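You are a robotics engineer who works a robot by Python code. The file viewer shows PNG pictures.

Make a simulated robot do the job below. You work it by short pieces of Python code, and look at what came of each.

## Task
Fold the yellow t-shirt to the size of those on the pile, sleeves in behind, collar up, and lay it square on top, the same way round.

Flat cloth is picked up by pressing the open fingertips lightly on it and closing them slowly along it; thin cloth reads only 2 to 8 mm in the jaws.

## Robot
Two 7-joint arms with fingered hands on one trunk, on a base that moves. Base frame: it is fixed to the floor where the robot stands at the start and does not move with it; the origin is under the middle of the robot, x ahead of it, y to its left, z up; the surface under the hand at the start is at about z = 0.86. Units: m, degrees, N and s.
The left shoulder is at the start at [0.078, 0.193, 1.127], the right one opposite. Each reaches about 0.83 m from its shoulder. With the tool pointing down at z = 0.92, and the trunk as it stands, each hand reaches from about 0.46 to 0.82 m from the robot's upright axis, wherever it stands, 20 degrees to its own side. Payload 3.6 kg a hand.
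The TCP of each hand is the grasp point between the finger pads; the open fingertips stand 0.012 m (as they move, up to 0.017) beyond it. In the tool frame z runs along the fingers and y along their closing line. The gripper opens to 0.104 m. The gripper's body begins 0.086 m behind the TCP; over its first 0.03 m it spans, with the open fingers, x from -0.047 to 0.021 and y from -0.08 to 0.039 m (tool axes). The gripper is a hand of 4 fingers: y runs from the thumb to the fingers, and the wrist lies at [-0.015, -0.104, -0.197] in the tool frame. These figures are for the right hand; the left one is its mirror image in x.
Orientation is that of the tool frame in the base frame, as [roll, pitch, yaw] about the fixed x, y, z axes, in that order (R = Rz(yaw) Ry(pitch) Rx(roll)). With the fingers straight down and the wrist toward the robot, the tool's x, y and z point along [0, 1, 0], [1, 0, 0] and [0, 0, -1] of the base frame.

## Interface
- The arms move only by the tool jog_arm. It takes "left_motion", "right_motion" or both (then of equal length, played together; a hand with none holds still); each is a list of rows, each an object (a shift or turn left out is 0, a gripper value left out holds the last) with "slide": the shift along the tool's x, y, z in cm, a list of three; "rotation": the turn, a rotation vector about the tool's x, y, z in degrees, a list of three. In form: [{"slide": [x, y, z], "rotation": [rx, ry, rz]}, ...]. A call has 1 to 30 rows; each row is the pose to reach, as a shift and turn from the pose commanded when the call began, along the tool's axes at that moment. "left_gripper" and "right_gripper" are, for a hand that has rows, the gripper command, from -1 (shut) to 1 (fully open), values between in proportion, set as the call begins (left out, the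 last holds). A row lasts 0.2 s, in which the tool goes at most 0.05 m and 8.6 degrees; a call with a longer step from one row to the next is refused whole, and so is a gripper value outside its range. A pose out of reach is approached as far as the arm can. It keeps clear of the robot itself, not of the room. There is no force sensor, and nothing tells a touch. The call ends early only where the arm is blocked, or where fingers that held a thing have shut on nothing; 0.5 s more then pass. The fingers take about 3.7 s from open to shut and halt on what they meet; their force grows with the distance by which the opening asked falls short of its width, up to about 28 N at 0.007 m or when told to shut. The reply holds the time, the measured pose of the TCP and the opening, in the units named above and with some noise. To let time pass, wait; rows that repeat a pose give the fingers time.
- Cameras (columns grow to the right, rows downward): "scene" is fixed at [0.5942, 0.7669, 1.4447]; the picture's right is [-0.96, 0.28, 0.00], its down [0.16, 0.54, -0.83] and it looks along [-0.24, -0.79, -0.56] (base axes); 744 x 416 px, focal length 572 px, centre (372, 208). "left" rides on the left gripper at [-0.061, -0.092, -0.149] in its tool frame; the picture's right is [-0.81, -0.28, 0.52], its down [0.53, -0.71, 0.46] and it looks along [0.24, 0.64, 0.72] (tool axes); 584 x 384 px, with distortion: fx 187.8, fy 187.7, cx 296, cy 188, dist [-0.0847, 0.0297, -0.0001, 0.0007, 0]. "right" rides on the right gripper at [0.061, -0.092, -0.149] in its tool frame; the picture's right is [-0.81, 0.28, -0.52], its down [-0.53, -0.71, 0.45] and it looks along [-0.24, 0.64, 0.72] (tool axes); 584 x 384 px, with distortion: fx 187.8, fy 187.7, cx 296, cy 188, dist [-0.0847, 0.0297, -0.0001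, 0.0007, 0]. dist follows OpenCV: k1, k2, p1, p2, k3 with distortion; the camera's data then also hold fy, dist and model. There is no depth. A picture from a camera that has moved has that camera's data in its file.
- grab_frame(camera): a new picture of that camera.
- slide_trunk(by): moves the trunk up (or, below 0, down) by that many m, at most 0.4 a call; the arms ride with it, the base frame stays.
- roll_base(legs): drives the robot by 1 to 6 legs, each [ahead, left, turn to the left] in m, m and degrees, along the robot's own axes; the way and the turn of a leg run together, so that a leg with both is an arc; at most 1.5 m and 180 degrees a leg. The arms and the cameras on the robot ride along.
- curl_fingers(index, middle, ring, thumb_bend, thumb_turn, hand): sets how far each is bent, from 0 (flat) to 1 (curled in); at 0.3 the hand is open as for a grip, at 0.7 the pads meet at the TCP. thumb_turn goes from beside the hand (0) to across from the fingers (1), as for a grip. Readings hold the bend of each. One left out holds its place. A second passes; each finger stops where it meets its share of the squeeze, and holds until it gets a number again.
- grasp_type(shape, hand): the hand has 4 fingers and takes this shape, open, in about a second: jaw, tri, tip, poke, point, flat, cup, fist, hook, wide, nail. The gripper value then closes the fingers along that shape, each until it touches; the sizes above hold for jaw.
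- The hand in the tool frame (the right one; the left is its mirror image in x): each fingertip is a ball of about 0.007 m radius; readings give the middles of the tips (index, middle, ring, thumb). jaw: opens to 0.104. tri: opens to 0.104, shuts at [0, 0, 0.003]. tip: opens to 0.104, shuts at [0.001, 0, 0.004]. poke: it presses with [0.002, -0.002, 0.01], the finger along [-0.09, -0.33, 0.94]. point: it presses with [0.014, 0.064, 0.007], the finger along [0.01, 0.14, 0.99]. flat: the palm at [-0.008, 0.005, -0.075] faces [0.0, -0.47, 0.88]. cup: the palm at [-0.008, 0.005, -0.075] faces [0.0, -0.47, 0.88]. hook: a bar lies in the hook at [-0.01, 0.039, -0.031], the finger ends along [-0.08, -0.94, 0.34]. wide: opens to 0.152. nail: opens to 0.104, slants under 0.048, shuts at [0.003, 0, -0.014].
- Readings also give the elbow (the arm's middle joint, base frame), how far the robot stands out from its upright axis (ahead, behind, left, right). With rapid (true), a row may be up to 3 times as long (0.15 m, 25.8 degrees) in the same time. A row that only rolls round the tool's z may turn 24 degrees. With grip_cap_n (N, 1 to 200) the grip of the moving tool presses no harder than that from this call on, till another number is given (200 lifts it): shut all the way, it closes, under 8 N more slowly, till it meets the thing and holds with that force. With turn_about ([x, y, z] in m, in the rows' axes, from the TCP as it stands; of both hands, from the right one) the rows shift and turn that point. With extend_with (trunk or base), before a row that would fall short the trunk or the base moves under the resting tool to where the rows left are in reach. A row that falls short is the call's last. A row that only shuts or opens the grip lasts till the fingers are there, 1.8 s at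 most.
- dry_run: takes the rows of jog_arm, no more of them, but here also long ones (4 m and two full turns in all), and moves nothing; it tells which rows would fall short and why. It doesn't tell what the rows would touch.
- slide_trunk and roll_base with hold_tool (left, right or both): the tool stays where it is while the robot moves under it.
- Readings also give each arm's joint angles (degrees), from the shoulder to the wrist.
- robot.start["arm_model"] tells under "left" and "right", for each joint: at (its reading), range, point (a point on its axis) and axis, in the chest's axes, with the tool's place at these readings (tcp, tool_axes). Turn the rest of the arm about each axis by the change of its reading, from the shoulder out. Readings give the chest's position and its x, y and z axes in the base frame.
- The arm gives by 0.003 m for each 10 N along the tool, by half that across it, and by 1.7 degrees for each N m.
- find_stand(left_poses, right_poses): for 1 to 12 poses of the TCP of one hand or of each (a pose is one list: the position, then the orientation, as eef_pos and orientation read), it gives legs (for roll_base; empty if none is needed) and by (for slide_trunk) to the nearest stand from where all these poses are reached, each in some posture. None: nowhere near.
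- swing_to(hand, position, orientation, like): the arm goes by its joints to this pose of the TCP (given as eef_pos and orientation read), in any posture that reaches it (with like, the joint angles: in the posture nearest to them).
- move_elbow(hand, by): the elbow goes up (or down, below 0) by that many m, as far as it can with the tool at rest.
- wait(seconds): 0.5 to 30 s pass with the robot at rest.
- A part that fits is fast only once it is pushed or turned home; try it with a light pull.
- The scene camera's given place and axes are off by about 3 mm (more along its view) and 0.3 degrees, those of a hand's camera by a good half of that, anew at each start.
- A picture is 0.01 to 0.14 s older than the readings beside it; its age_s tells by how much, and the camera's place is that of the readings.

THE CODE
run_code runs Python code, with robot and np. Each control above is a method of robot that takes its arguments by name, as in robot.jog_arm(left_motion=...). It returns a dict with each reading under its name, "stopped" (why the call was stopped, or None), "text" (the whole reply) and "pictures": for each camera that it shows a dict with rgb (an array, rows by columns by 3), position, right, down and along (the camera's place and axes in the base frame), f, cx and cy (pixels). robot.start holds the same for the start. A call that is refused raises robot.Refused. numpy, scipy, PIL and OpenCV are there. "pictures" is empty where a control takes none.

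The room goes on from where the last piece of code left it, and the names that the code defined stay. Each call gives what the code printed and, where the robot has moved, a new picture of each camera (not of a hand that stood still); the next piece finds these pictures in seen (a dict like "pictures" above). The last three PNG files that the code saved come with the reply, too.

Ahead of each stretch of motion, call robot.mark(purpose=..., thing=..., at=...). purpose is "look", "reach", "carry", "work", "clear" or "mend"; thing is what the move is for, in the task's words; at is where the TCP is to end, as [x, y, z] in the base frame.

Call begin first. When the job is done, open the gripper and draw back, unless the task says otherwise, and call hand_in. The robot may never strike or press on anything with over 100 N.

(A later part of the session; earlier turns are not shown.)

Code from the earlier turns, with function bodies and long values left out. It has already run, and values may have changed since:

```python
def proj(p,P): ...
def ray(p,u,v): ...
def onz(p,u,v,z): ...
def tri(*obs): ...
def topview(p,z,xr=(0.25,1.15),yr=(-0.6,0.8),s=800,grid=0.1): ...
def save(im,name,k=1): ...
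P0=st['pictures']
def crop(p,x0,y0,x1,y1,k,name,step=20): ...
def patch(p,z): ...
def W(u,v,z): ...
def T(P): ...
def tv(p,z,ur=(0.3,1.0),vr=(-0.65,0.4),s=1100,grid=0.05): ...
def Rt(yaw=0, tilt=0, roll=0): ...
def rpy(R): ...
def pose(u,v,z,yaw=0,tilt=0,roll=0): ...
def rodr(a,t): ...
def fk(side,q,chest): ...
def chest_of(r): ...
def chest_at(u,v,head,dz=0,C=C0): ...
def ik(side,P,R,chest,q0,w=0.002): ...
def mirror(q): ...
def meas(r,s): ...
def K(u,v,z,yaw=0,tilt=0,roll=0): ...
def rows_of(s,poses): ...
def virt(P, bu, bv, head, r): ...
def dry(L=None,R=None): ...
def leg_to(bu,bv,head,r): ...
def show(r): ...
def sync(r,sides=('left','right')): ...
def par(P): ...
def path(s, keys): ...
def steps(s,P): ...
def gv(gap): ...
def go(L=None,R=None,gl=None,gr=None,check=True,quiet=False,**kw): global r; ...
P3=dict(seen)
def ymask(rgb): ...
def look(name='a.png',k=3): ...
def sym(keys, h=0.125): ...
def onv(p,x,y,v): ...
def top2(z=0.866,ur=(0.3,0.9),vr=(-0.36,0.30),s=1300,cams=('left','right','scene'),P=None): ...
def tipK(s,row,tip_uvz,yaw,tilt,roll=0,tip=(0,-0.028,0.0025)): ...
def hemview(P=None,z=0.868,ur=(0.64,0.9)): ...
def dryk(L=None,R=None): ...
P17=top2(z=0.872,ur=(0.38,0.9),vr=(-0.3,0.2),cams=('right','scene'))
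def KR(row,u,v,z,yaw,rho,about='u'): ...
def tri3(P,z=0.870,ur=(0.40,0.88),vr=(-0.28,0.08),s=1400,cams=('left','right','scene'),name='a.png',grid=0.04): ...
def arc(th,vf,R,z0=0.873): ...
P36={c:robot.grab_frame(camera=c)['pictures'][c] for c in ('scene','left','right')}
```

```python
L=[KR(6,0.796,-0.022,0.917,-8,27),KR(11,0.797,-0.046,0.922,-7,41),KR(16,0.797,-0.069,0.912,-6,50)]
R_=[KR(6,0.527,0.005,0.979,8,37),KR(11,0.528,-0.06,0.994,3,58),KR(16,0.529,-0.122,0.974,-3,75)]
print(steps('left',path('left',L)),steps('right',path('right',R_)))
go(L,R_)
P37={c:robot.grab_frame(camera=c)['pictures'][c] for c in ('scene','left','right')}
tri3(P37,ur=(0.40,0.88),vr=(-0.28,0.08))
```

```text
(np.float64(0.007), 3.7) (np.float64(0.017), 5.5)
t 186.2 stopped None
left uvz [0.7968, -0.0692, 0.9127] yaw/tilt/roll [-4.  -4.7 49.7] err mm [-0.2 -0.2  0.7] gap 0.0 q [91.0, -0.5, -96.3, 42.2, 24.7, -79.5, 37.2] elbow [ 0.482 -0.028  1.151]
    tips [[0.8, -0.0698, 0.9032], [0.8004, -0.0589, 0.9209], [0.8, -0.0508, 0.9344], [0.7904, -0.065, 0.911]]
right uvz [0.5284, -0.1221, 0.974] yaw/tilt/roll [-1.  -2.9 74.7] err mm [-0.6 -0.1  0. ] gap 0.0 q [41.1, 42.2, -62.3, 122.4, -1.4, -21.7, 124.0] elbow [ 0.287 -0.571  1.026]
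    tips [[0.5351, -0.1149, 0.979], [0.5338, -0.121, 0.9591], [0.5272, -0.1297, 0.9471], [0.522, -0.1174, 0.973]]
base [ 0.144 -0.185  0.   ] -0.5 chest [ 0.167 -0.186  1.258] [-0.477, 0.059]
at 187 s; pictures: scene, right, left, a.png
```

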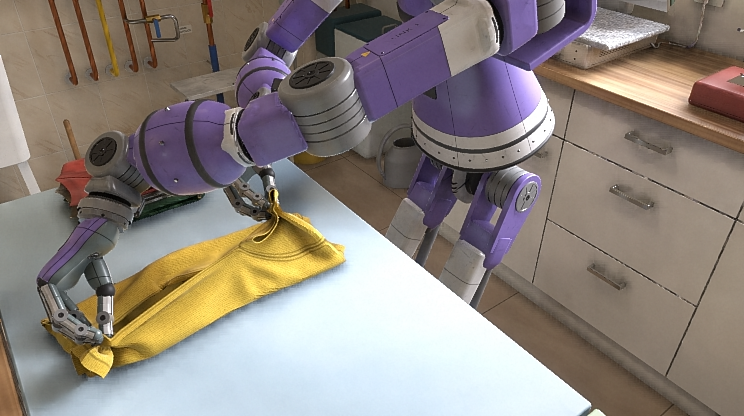

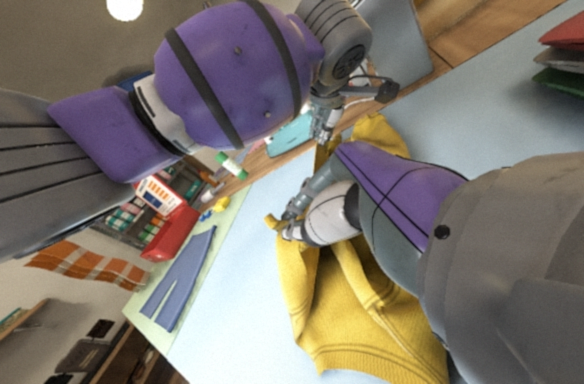

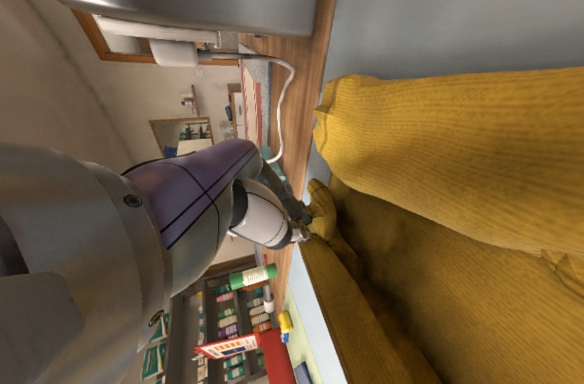

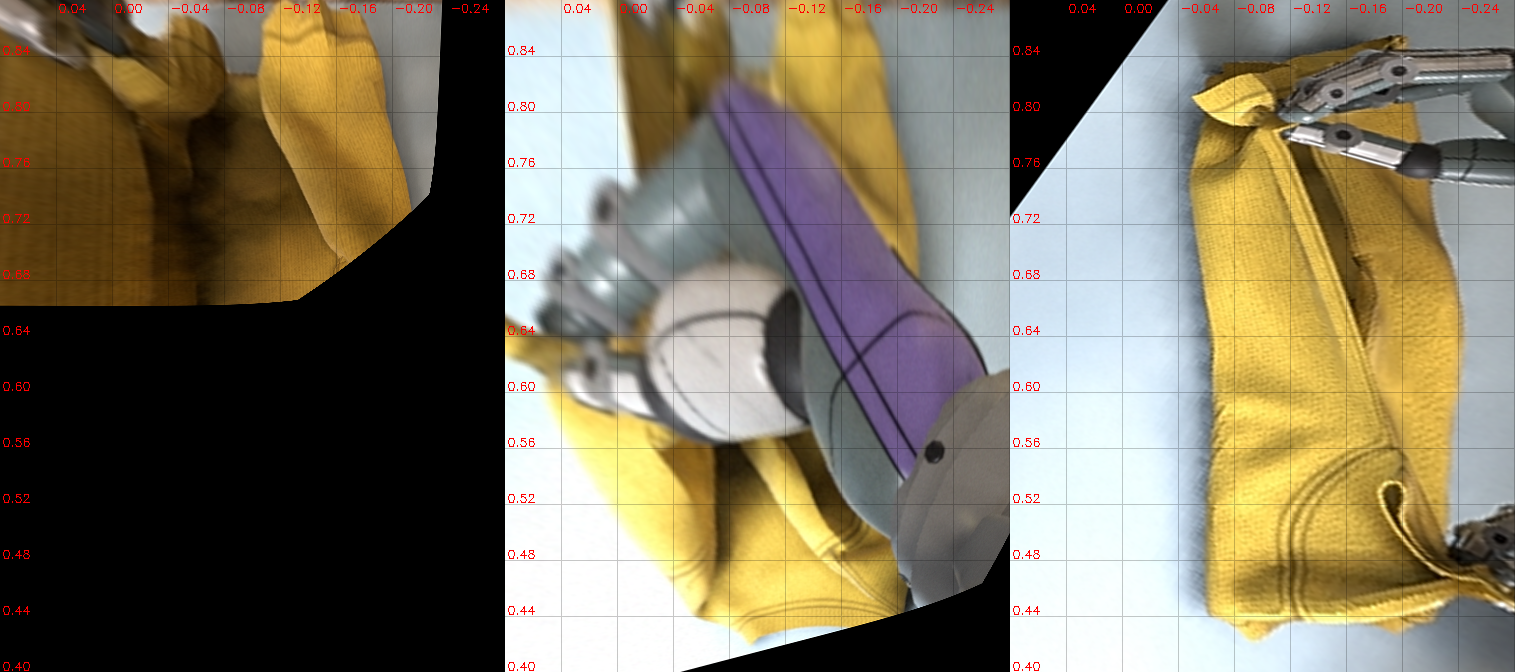

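```python
L=[KR(5,0.797,-0.08,0.898,-6,49),KR(9,0.797,-0.085,0.885,-5,46)]
R_=[KR(5,0.53,-0.157,0.937,-3,72),KR(9,0.531,-0.168,0.908,-3,66)]
if go(L,R_):
    P38={c:robot.grab_frame(camera=c)['pictures'][c] for c in ('scene','left','right')}
    tri3(P38,ur=(0.40,0.88),vr=(-0.28,0.08),cams=('right','scene'))
```

```text
t 193.0 stopped None
left uvz [0.7969, -0.0855, 0.8855] yaw/tilt/roll [-3.5 -3.4 46. ] err mm [-0.1 -0.5  0.5] gap 0.0 q [88.3, -4.2, -95.3, 35.3, 23.9, -74.5, 39.9] elbow [ 0.475 -0.048  1.138]
    tips [[0.8002, -0.0868, 0.8761], [0.8002, -0.0746, 0.893], [0.7994, -0.0658, 0.906], [0.7905, -0.0815, 0.8834]]
right uvz [0.5303, -0.1678, 0.9087] yaw/tilt/roll [-1.5 -2.8 66.1] err mm [-0.7  0.2  0.7] gap 0.0 q [40.9, 47.8, -65.6, 117.1, -4.2, -17.5, 123.3] elbow [ 0.278 -0.593  1.043]
    tips [[0.5371, -0.16, 0.9126], [0.5357, -0.169, 0.8938], [0.5292, -0.178, 0.8825], [0.5239, -0.1633, 0.907]]
base [ 0.144 -0.185  0.   ] -0.5 chest [ 0.167 -0.186  1.258] [-0.477, 0.059]
at 193 s; pictures: scene, right, left, a.png
```

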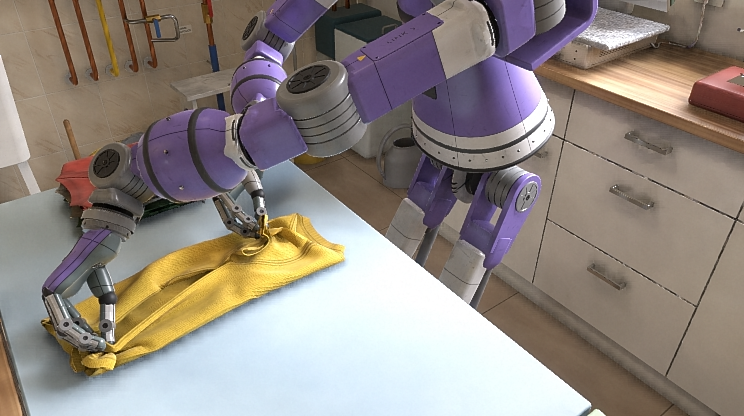

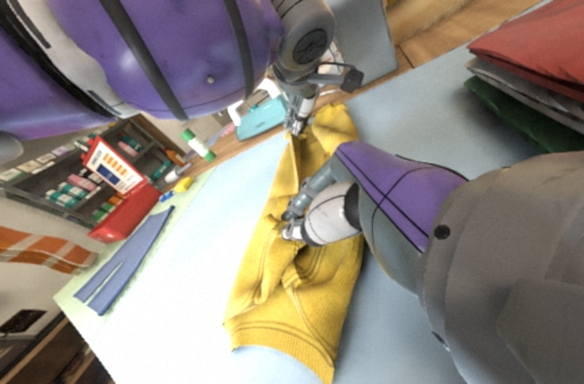

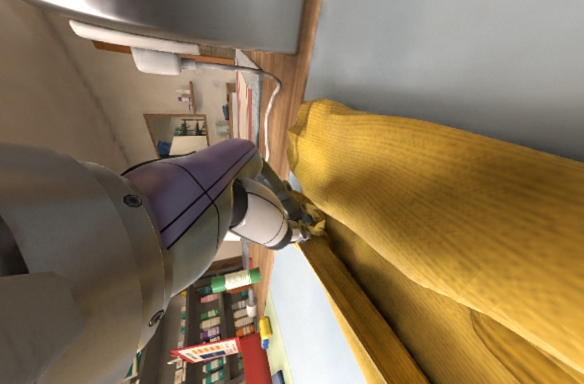

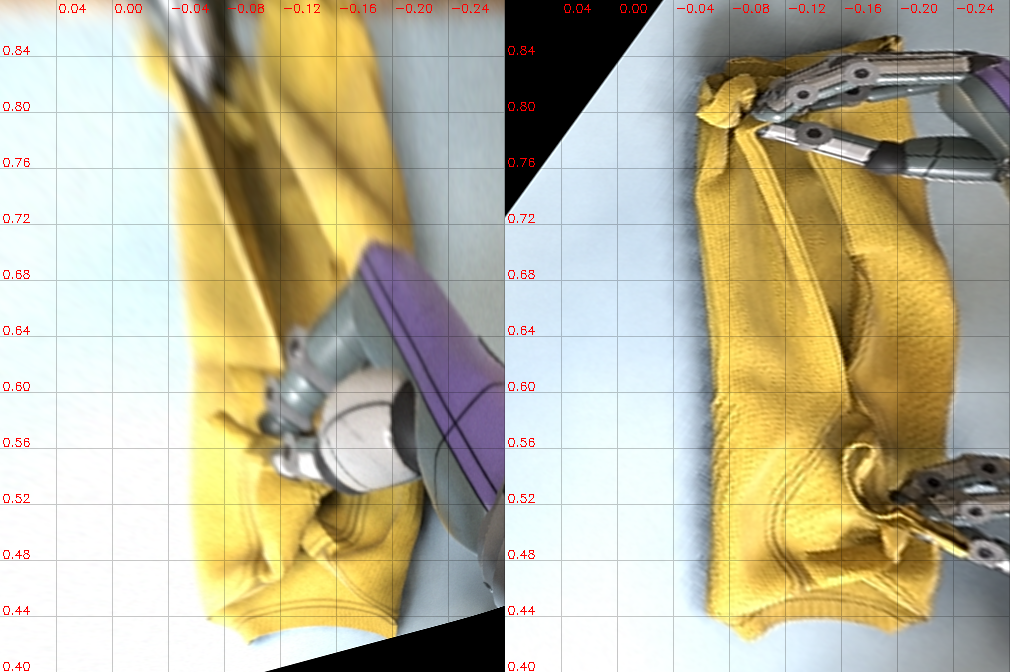

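```python
robot.mark(purpose="clear",thing="left side and sleeve of the yellow t-shirt",at=[float(x) for x in W(0.53,-0.17,0.96)])
L=[KR(8,0.797,-0.085,0.887,-5,46),KR(15,0.795,-0.078,0.935,-5,36)]
R_=[KR(8,0.531,-0.168,0.91,-3,66),KR(15,0.53,-0.172,0.965,0,54)]
go(L,R_,0.04,0.04)
P39={c:robot.grab_frame(camera=c)['pictures'][c] for c in ('scene','left','right')}
tri3(P39,ur=(0.40,0.88),vr=(-0.28,0.08),cams=('right','scene'))
```

```text
t 197.3 stopped None
left uvz [0.7944, -0.0776, 0.9356] yaw/tilt/roll [-4.3 -2.7 36. ] err mm [-0.6  0.4  0.6] gap 0.0405 q [92.8, 9.3, -88.4, 58.2, 28.2, -80.3, 41.5] elbow [0.488 0.025 1.163]
    tips [[0.821, -0.082, 0.9272], [0.8228, -0.0691, 0.9382], [0.8243, -0.0569, 0.9503], [0.7663, -0.0736, 0.9339]]
right uvz [0.5295, -0.172, 0.9654] yaw/tilt/roll [-0.2  0.2 54.1] err mm [-0.5 -0.   0.4] gap 0.0408 q [58.9, 52.5, -75.2, 130.7, 8.7, -37.4, 115.3] elbow [ 0.323 -0.611  1.093]
    tips [[0.5555, -0.1645, 0.9687], [0.5569, -0.1764, 0.9543], [0.5576, -0.1873, 0.9436], [0.5017, -0.1688, 0.9628]]
base [ 0.144 -0.185  0.   ] -0.5 chest [ 0.167 -0.186  1.258] [-0.477, 0.059]
at 198 s; pictures: scene, right, left, a.png
```

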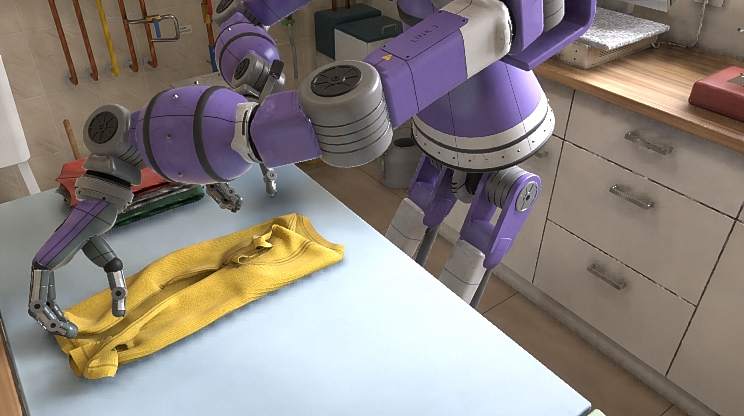

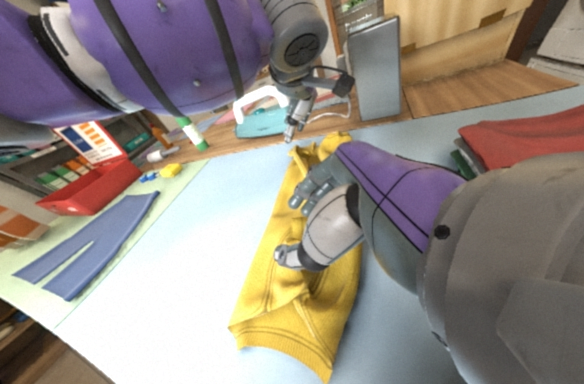

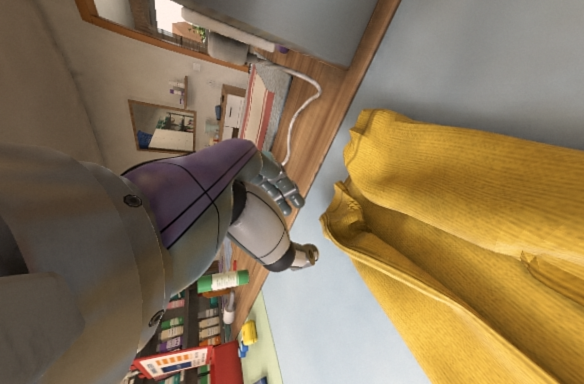

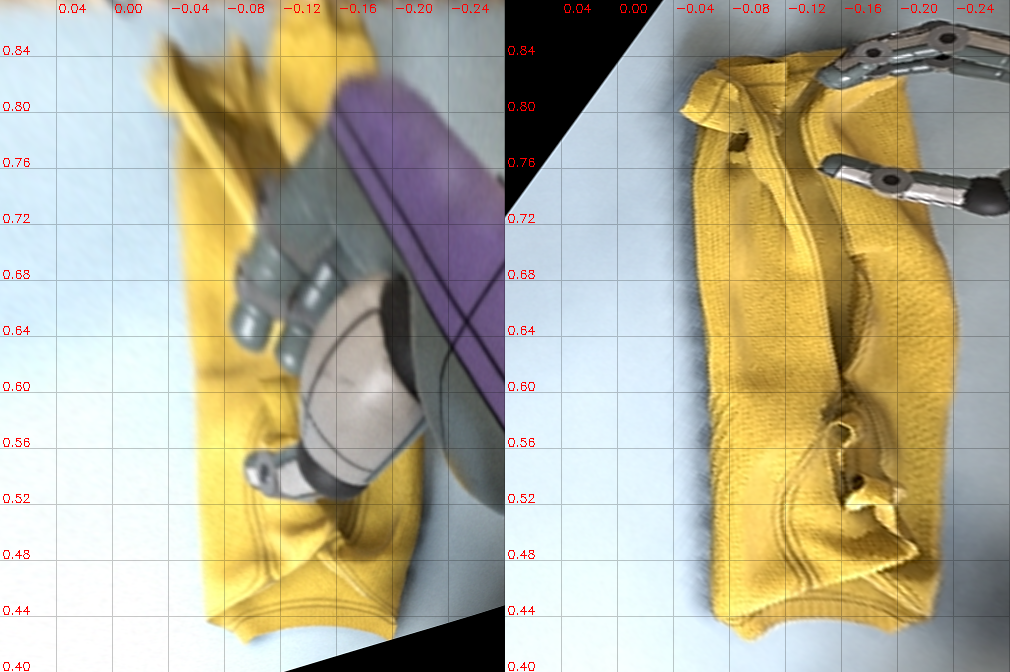

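```python
robot.mark(purpose="reach",thing="shoulders of the yellow t-shirt",at=[float(x) for x in W(0.47,-0.08,0.875)])
L=[(7,0.72,-0.03,1.0,-20,0,15),(17,0.53,-0.035,0.99,-55,0,0)]
R_=[(7,0.53,-0.22,0.995,22,0,30),(17,0.53,-0.255,0.99,55,0,0)]
print(steps('left',path('left',L)),steps('right',path('right',R_)))
go(L,R_,0.03,0.03)
P40={c:robot.grab_frame(camera=c)['pictures'][c] for c in ('scene','left','right')}
tri3(P40,z=0.869,ur=(0.38,0.88),vr=(-0.28,-0.0),s=1800,grid=0.02)
save(np.hstack([tv(p,0.915,ur=(0.50,0.80),vr=(-0.60,-0.33),s=1900,grid=0.02) for p in (P17['right'],P3['right'],P0['scene'])]),'b.png')
```

```text
(np.float64(0.026), 5.1) (np.float64(0.011), 6.2)
t 201.5 stopped None
left uvz [0.53, -0.0348, 0.9898] yaw/tilt/roll [-54.9   0.3   0. ] err mm [-0.   0.2 -0.2] gap 0.0306 q [83.4, 71.3, -74.6, 130.5, 74.5, -51.0, 5.2] elbow [0.308 0.292 1.202]
    tips [[0.5378, -0.0565, 0.9863], [0.5516, -0.0464, 0.9869], [0.5651, -0.0379, 0.99], [0.5173, -0.0157, 0.9867]]
right uvz [0.5294, -0.2547, 0.9903] yaw/tilt/roll [54.9  0.1 -0.1] err mm [-0.6  0.3  0.3] gap 0.0297 q [108.1, 54.3, -102.2, 130.6, 62.7, -46.8, 30.0] elbow [ 0.387 -0.618  1.24 ]
    tips [[0.5372, -0.2329, 0.9863], [0.5508, -0.243, 0.9874], [0.5654, -0.2512, 0.99], [0.517, -0.2729, 0.9867]]
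base [ 0.144 -0.185  0.   ] -0.5 chest [ 0.168 -0.186  1.257] [-0.477, 0.059]
at 201 s; pictures: scene, right, left, a.png, b.png
```

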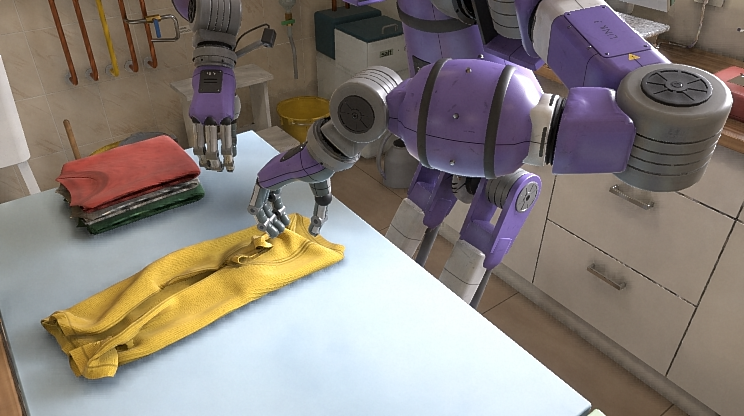

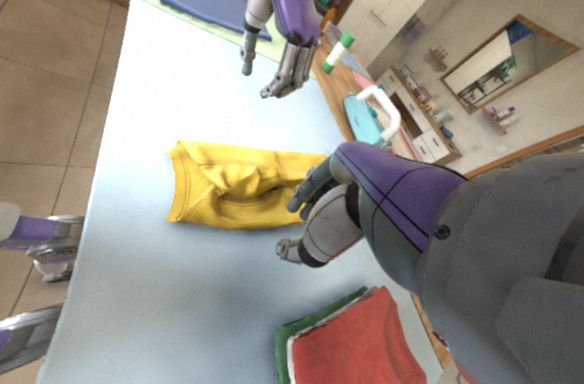

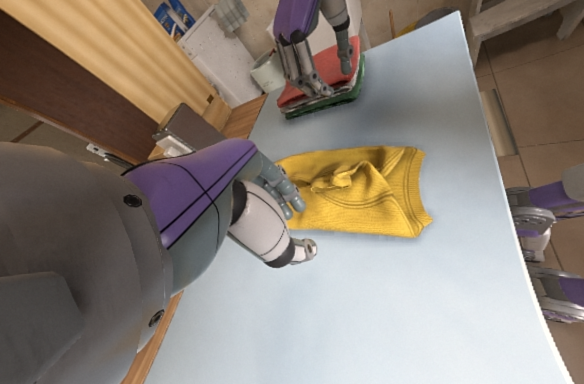

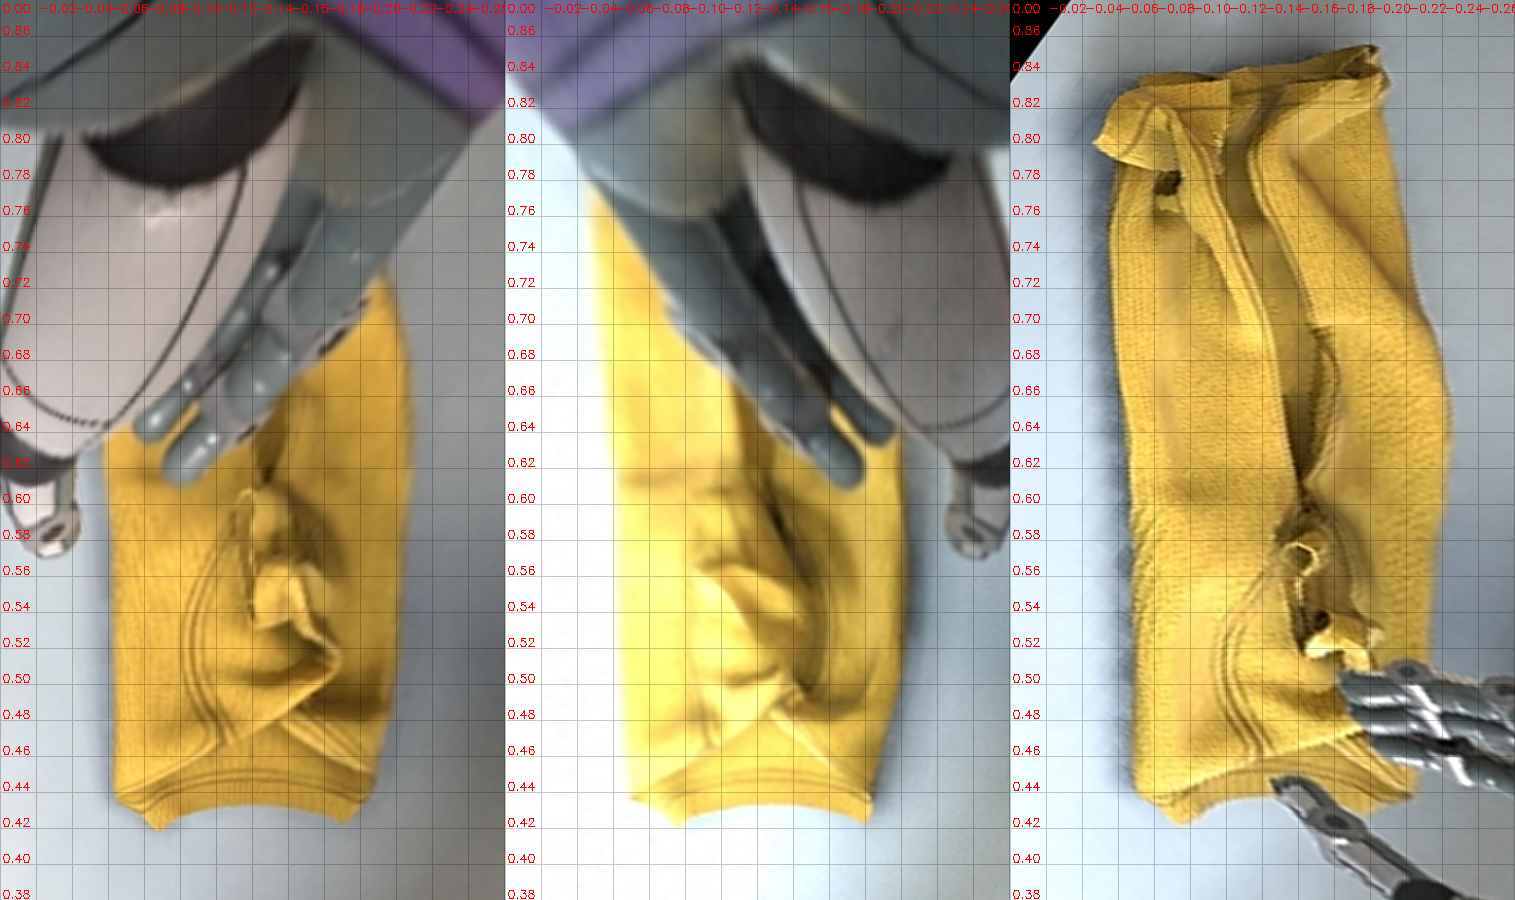

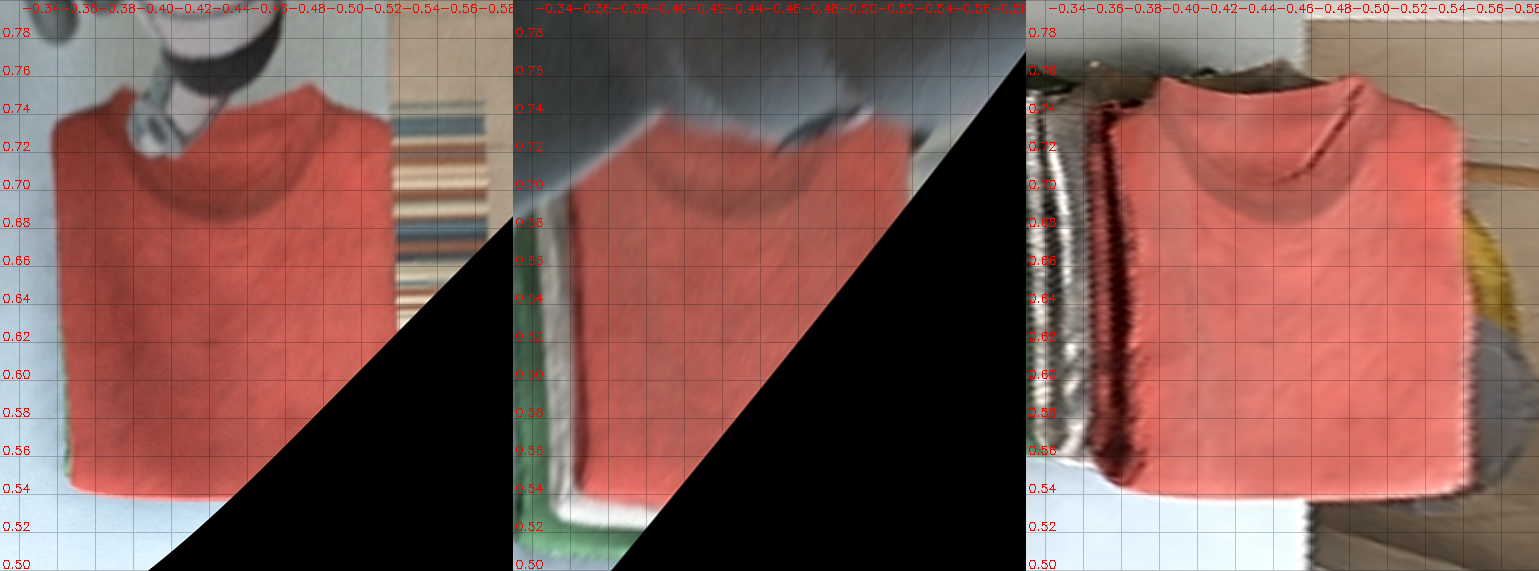

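```python
crop(P40['right'],150,125,330,245,7,'a.png',10); crop(P40['left'],270,130,450,255,7,'c.png',10); crop(P40['scene'],190,200,360,310,7,'b.png',10)
```

```text
at 201 s; pictures: a.png, c.png, b.png
```

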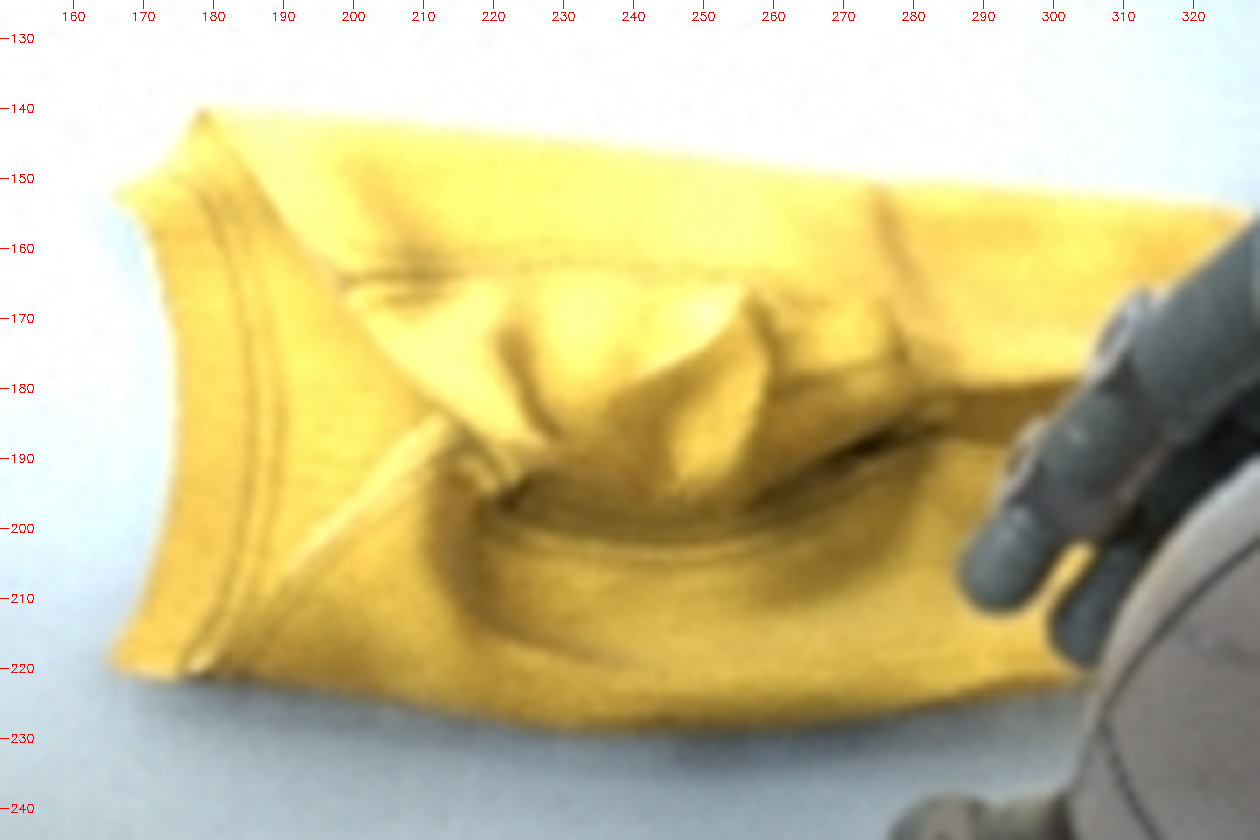

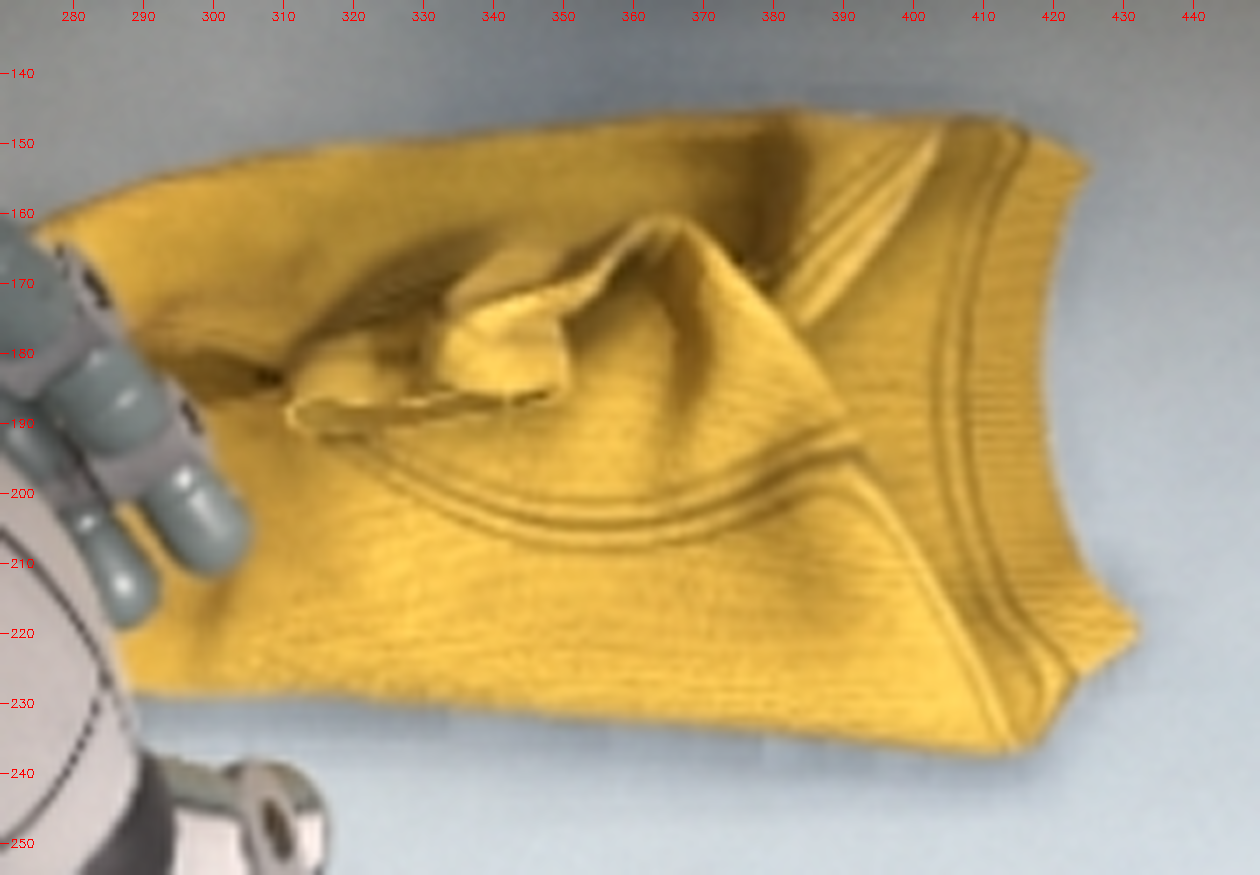

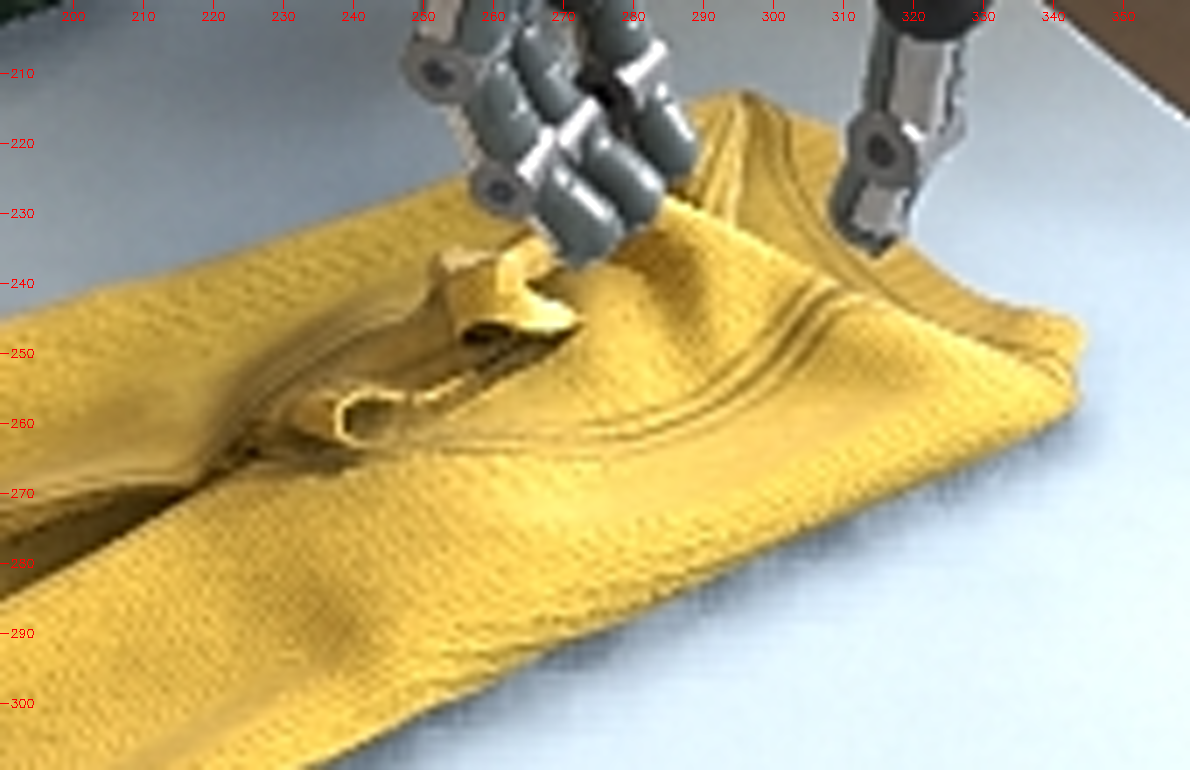

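```python
robot.mark(purpose="work",thing="pat the sleeves of the yellow t-shirt flat and spread its shoulders",at=[float(x) for x in W(0.50,-0.05,0.82)])
go([(8,0.495,-0.025,0.935,-60,20)],[(8,0.495,-0.265,0.935,60,20)],quiet=True)
r=robot.grasp_type(shape='flat',hand='left'); r=robot.grasp_type(shape='flat',hand='right'); show(r)
print(r['left_fingertips'],r['right_fingertips'])
P41={c:robot.grab_frame(camera=c)['pictures'][c] for c in ('scene','left','right')}
```

```text
t 205.3 stopped None
left uvz [0.495, -0.0242, 0.9351] yaw/tilt/roll [-59.8  19.9   0.1] err mm [0.  0.8 0.1] gap 0.0 q [66.7, 83.4, -82.0, 128.9, 97.5, -12.5, -38.4] elbow [0.241 0.312 1.21 ]
    tips [[0.5264, -0.1012, 0.9905], [0.5514, -0.0995, 0.9893], [0.5649, -0.0791, 0.9905], [0.4795, -0.0765, 0.9987]]
right uvz [0.4945, -0.2653, 0.9354] yaw/tilt/roll [59.9 19.6  0.2] err mm [-0.5 -0.3  0.4] gap 0.096 q [85.2, 68.5, -101.3, 132.9, 32.4, -17.9, 31.2] elbow [ 0.308 -0.66   1.188]
    tips [[0.5258, -0.1895, 0.988], [0.5498, -0.19, 0.9855], [0.5627, -0.2106, 0.9837], [0.4718, -0.213, 0.995]]
base [ 0.144 -0.185  0.   ] -0.5 chest [ 0.168 -0.186  1.257] [-0.477, 0.059]
[[-0.0115, 0.0963, -0.0241], [0.011, 0.1063, -0.0191], [0.0329, 0.0965, -0.0239], [-0.0396, 0.0568, -0.0471]] [[0.011, 0.0942, -0.0223], [-0.0101, 0.1043, -0.0161], [-0.0315, 0.093, -0.0183], [0.046, 0.0519, -0.0446]]
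at 205 s; pictures: scene, right, left
```

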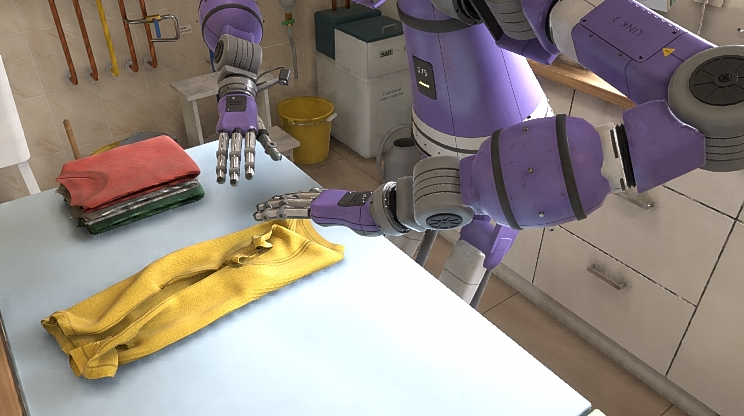

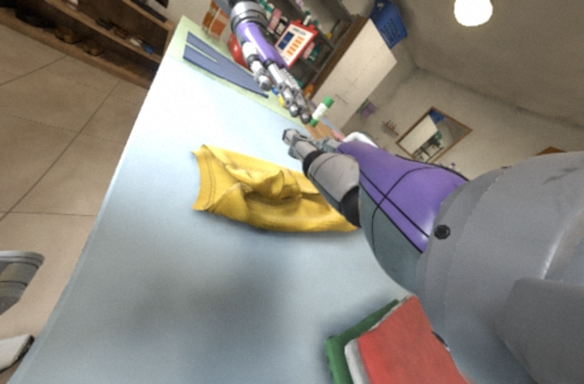

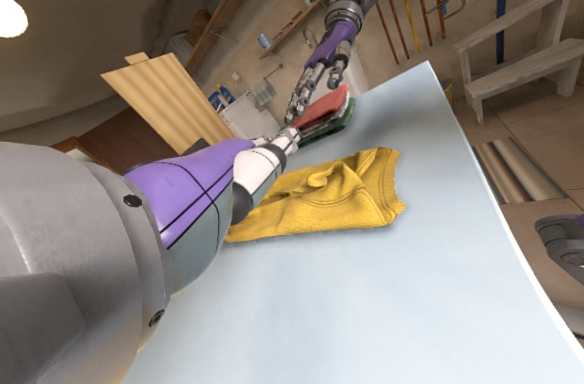

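```python
FT={'left':(0.011,0.1063,-0.0191),'right':(-0.011,0.1063,-0.0191)}
def fK(s,row,u,v,z,yaw,tilt,roll=0): return tipK(s,row,(u,v,z),yaw,tilt,roll,tip=FT[s])
L=[fK('left',6,0.565,-0.135,0.93,-62,21),fK('left',12,0.568,-0.165,0.887,-62,22),fK('left',15,0.568,-0.166,0.878,-62,22)]
R_=[fK('right',6,0.59,-0.20,0.93,55,21),fK('right',12,0.605,-0.19,0.884,55,22),fK('right',15,0.605,-0.19,0.875,55,22)]
go(L,R_)
P42={c:robot.grab_frame(camera=c)['pictures'][c] for c in ('scene',)}
crop(P42['scene'],130,160,450,350,4,'b.png')
```

```text
t 208.8 stopped None
left uvz [0.5153, -0.0902, 0.8207] yaw/tilt/roll [-61.9  21.9   0.1] err mm [-0.1  0.3  0.2] gap 0.0 q [58.8, 61.6, -86.4, 110.4, 88.2, -3.8, -39.8] elbow [0.302 0.266 1.117]
    tips [[0.5423, -0.166, 0.8792], [0.568, -0.1658, 0.8781], [0.5829, -0.1463, 0.8791], [0.4968, -0.1399, 0.8855]]
right uvz [0.5431, -0.2587, 0.818] yaw/tilt/roll [55.2 21.9 -0.2] err mm [-0.5 -0.2  0.5] gap 0.0 q [59.8, 55.1, -86.0, 108.6, 13.2, -8.8, 38.4] elbow [ 0.314 -0.619  1.097]
    tips [[0.5789, -0.1874, 0.8773], [0.6033, -0.1896, 0.8755], [0.6157, -0.2093, 0.8766], [0.5291, -0.2061, 0.8832]]
base [ 0.144 -0.185  0.   ] -0.5 chest [ 0.168 -0.186  1.257] [-0.477, 0.059]
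at 209 s; pictures: scene, right, left, b.png
```

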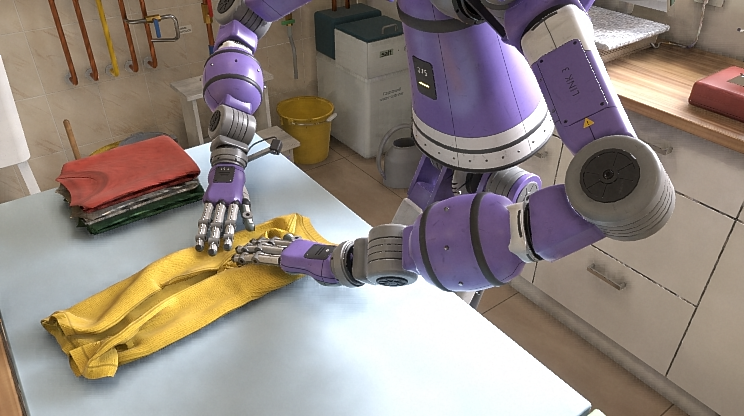

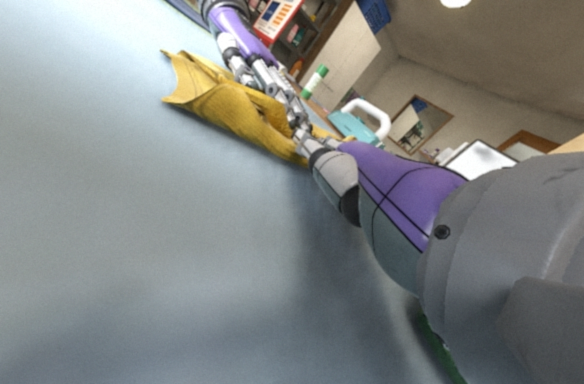

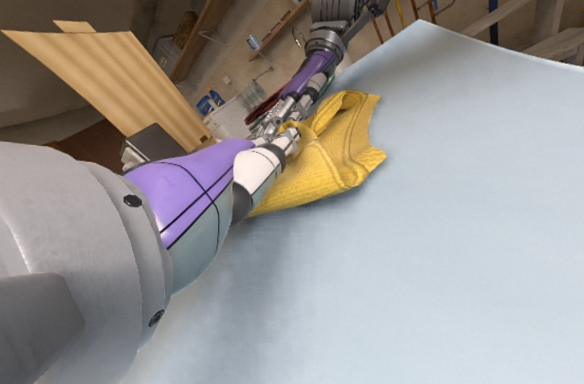

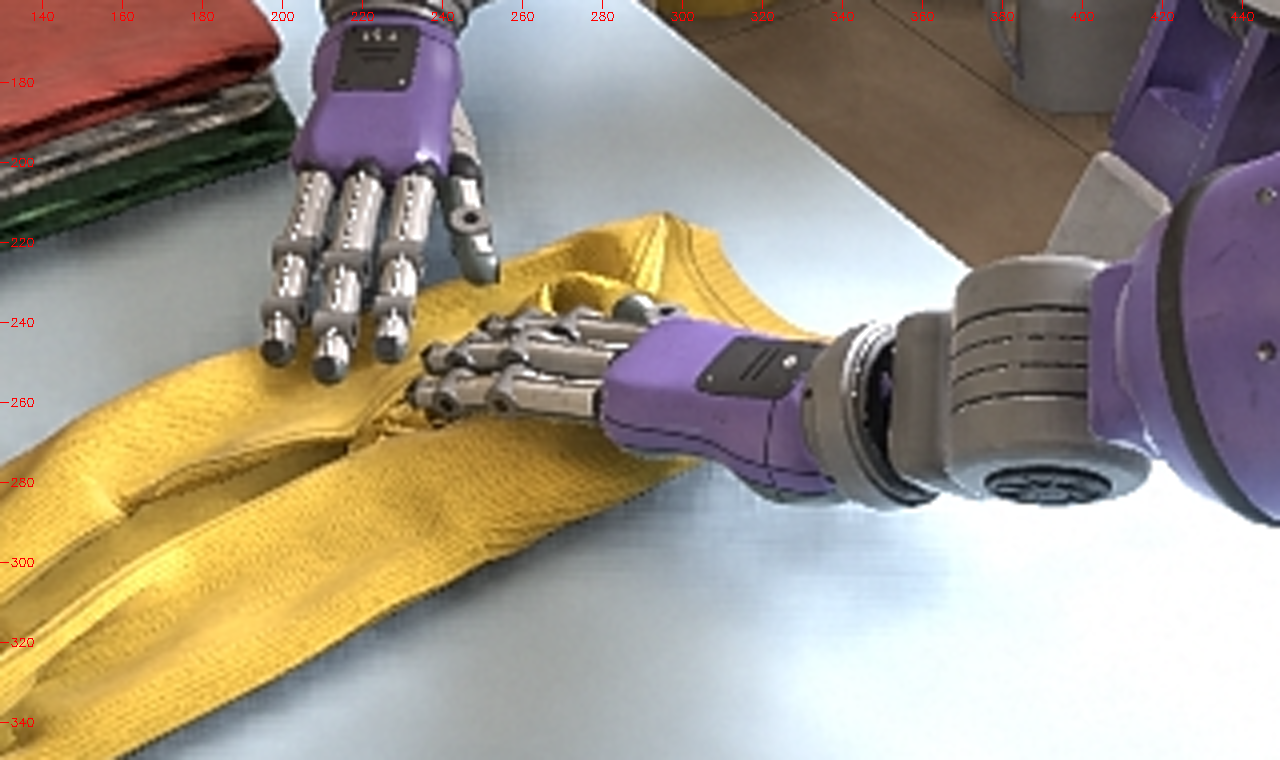

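```python
L=[fK('left',3,0.568,-0.166,0.872,-62,23),fK('left',4,0.568,-0.166,0.872,-62,23),fK('left',8,0.555,-0.15,0.90,-63,20),fK('left',13,0.502,-0.113,0.897,-66,15),fK('left',17,0.497,-0.11,0.870,-66,14)]
R_=[fK('right',3,0.605,-0.19,0.870,55,23),fK('right',4,0.605,-0.19,0.870,55,23),fK('right',8,0.585,-0.195,0.90,58,20),fK('right',13,0.505,-0.19,0.897,66,15),fK('right',17,0.498,-0.186,0.870,66,14)]
go(L,R_)
P43={c:robot.grab_frame(camera=c)['pictures'][c] for c in ('scene',)}
crop(P43['scene'],130,160,450,350,4,'b.png')
```

```text
t 212.8 stopped None
left uvz [0.4467, -0.025, 0.8261] yaw/tilt/roll [-66.1  14.3   0.1] err mm [-0.2 -0.6  0.3] gap 0.0 q [55.1, 75.2, -86.3, 119.5, 98.9, -9.1, -55.2] elbow [0.256 0.3   1.165]
    tips [[0.4709, -0.1091, 0.8736], [0.4965, -0.1105, 0.8709], [0.5128, -0.0924, 0.8733], [0.4279, -0.0808, 0.8857]]
right uvz [0.4473, -0.2718, 0.8264] yaw/tilt/roll [65.9 14.   0.3] err mm [-0.6 -0.3  0.6] gap 0.0 q [72.5, 62.6, -105.5, 122.7, 18.8, -12.9, 30.7] elbow [ 0.312 -0.644  1.144]
    tips [[0.4735, -0.1877, 0.8741], [0.4979, -0.1852, 0.8714], [0.5127, -0.2031, 0.8728], [0.4277, -0.2151, 0.8865]]
base [ 0.144 -0.185  0.   ] -0.5 chest [ 0.167 -0.186  1.258] [-0.477, 0.059]
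at 213 s; pictures: scene, right, left, b.png
```

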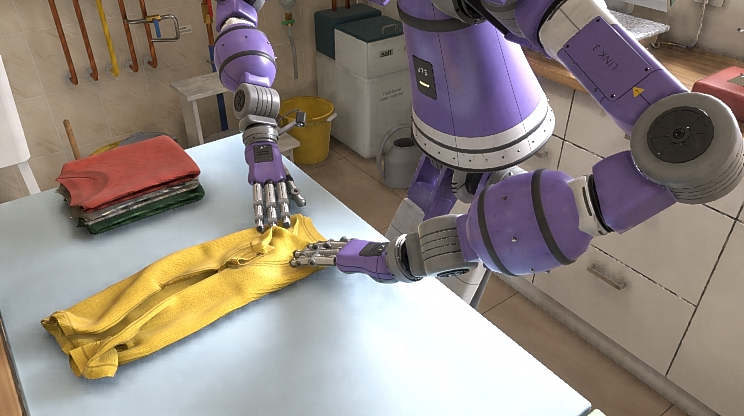

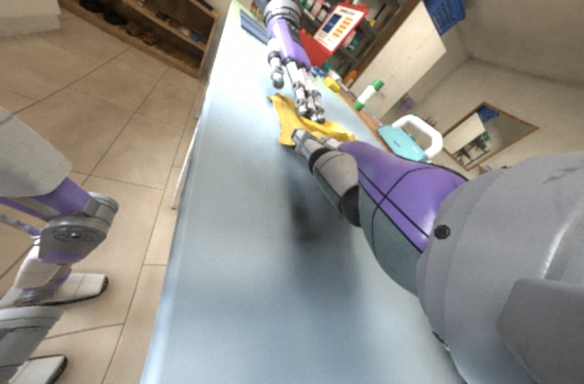

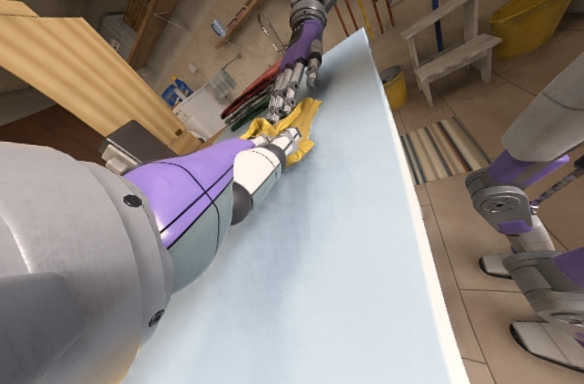

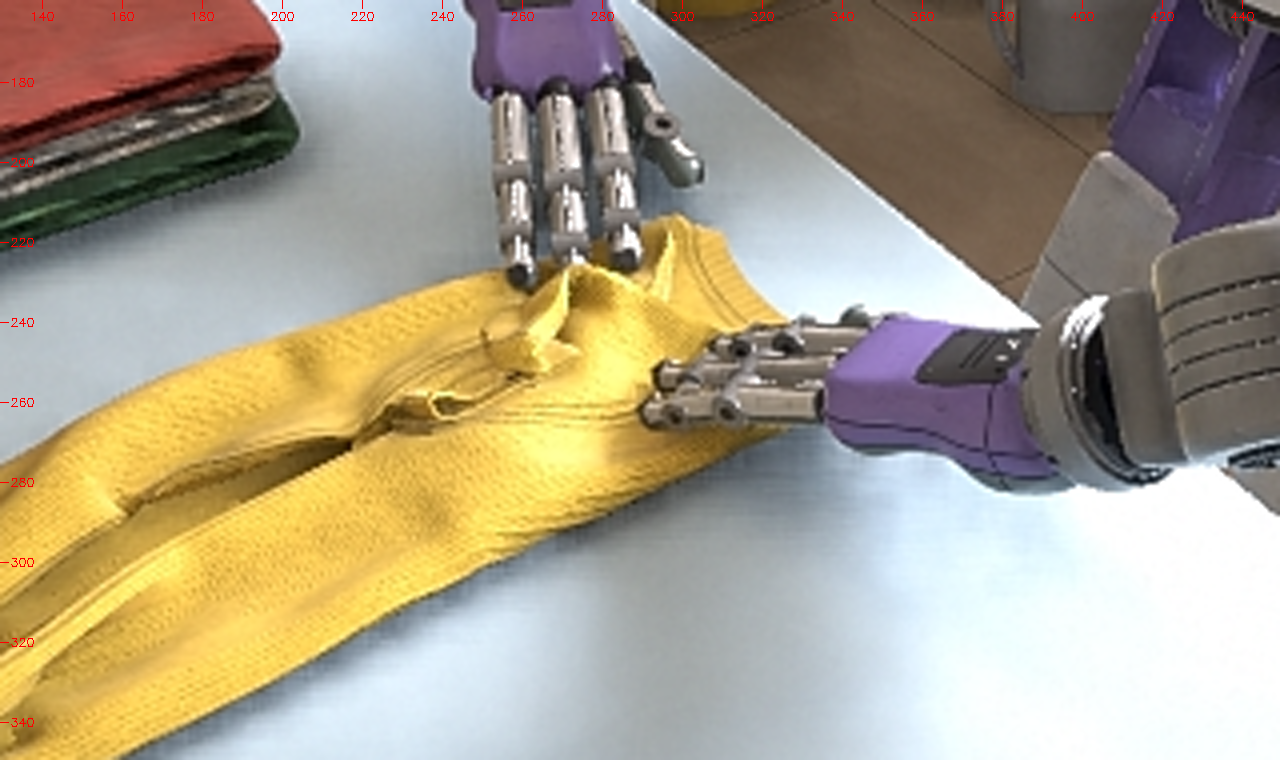

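```python
P={c:robot.grab_frame(camera=c)['pictures'][c] for c in ['scene','left','right']}
from PIL import Image
for c in P:
    im=Image.fromarray(P[c]['rgb']); im=im.resize((im.width*2,im.height*2),Image.LANCZOS); im.save(f'/tmp/cur_{c}.png')
show(r)
```

```text
t 212.8 stopped None
left uvz [0.4467, -0.025, 0.8261] yaw/tilt/roll [-66.1  14.3   0.1] err mm [-0.2 -0.6  0.3] gap 0.0 q [55.1, 75.2, -86.3, 119.5, 98.9, -9.1, -55.2] elbow [0.256 0.3   1.165]
    tips [[0.4709, -0.1091, 0.8736], [0.4965, -0.1105, 0.8709], [0.5128, -0.0924, 0.8733], [0.4279, -0.0808, 0.8857]]
right uvz [0.4473, -0.2718, 0.8264] yaw/tilt/roll [65.9 14.   0.3] err mm [-0.6 -0.3  0.6] gap 0.0 q [72.5, 62.6, -105.5, 122.7, 18.8, -12.9, 30.7] elbow [ 0.312 -0.644  1.144]
    tips [[0.4735, -0.1877, 0.8741], [0.4979, -0.1852, 0.8714], [0.5127, -0.2031, 0.8728], [0.4277, -0.2151, 0.8865]]
base [ 0.144 -0.185  0.   ] -0.5 chest [ 0.167 -0.186  1.258] [-0.477, 0.059]
at 213 s; pictures: cur_scene.png, cur_left.png, cur_right.png
```

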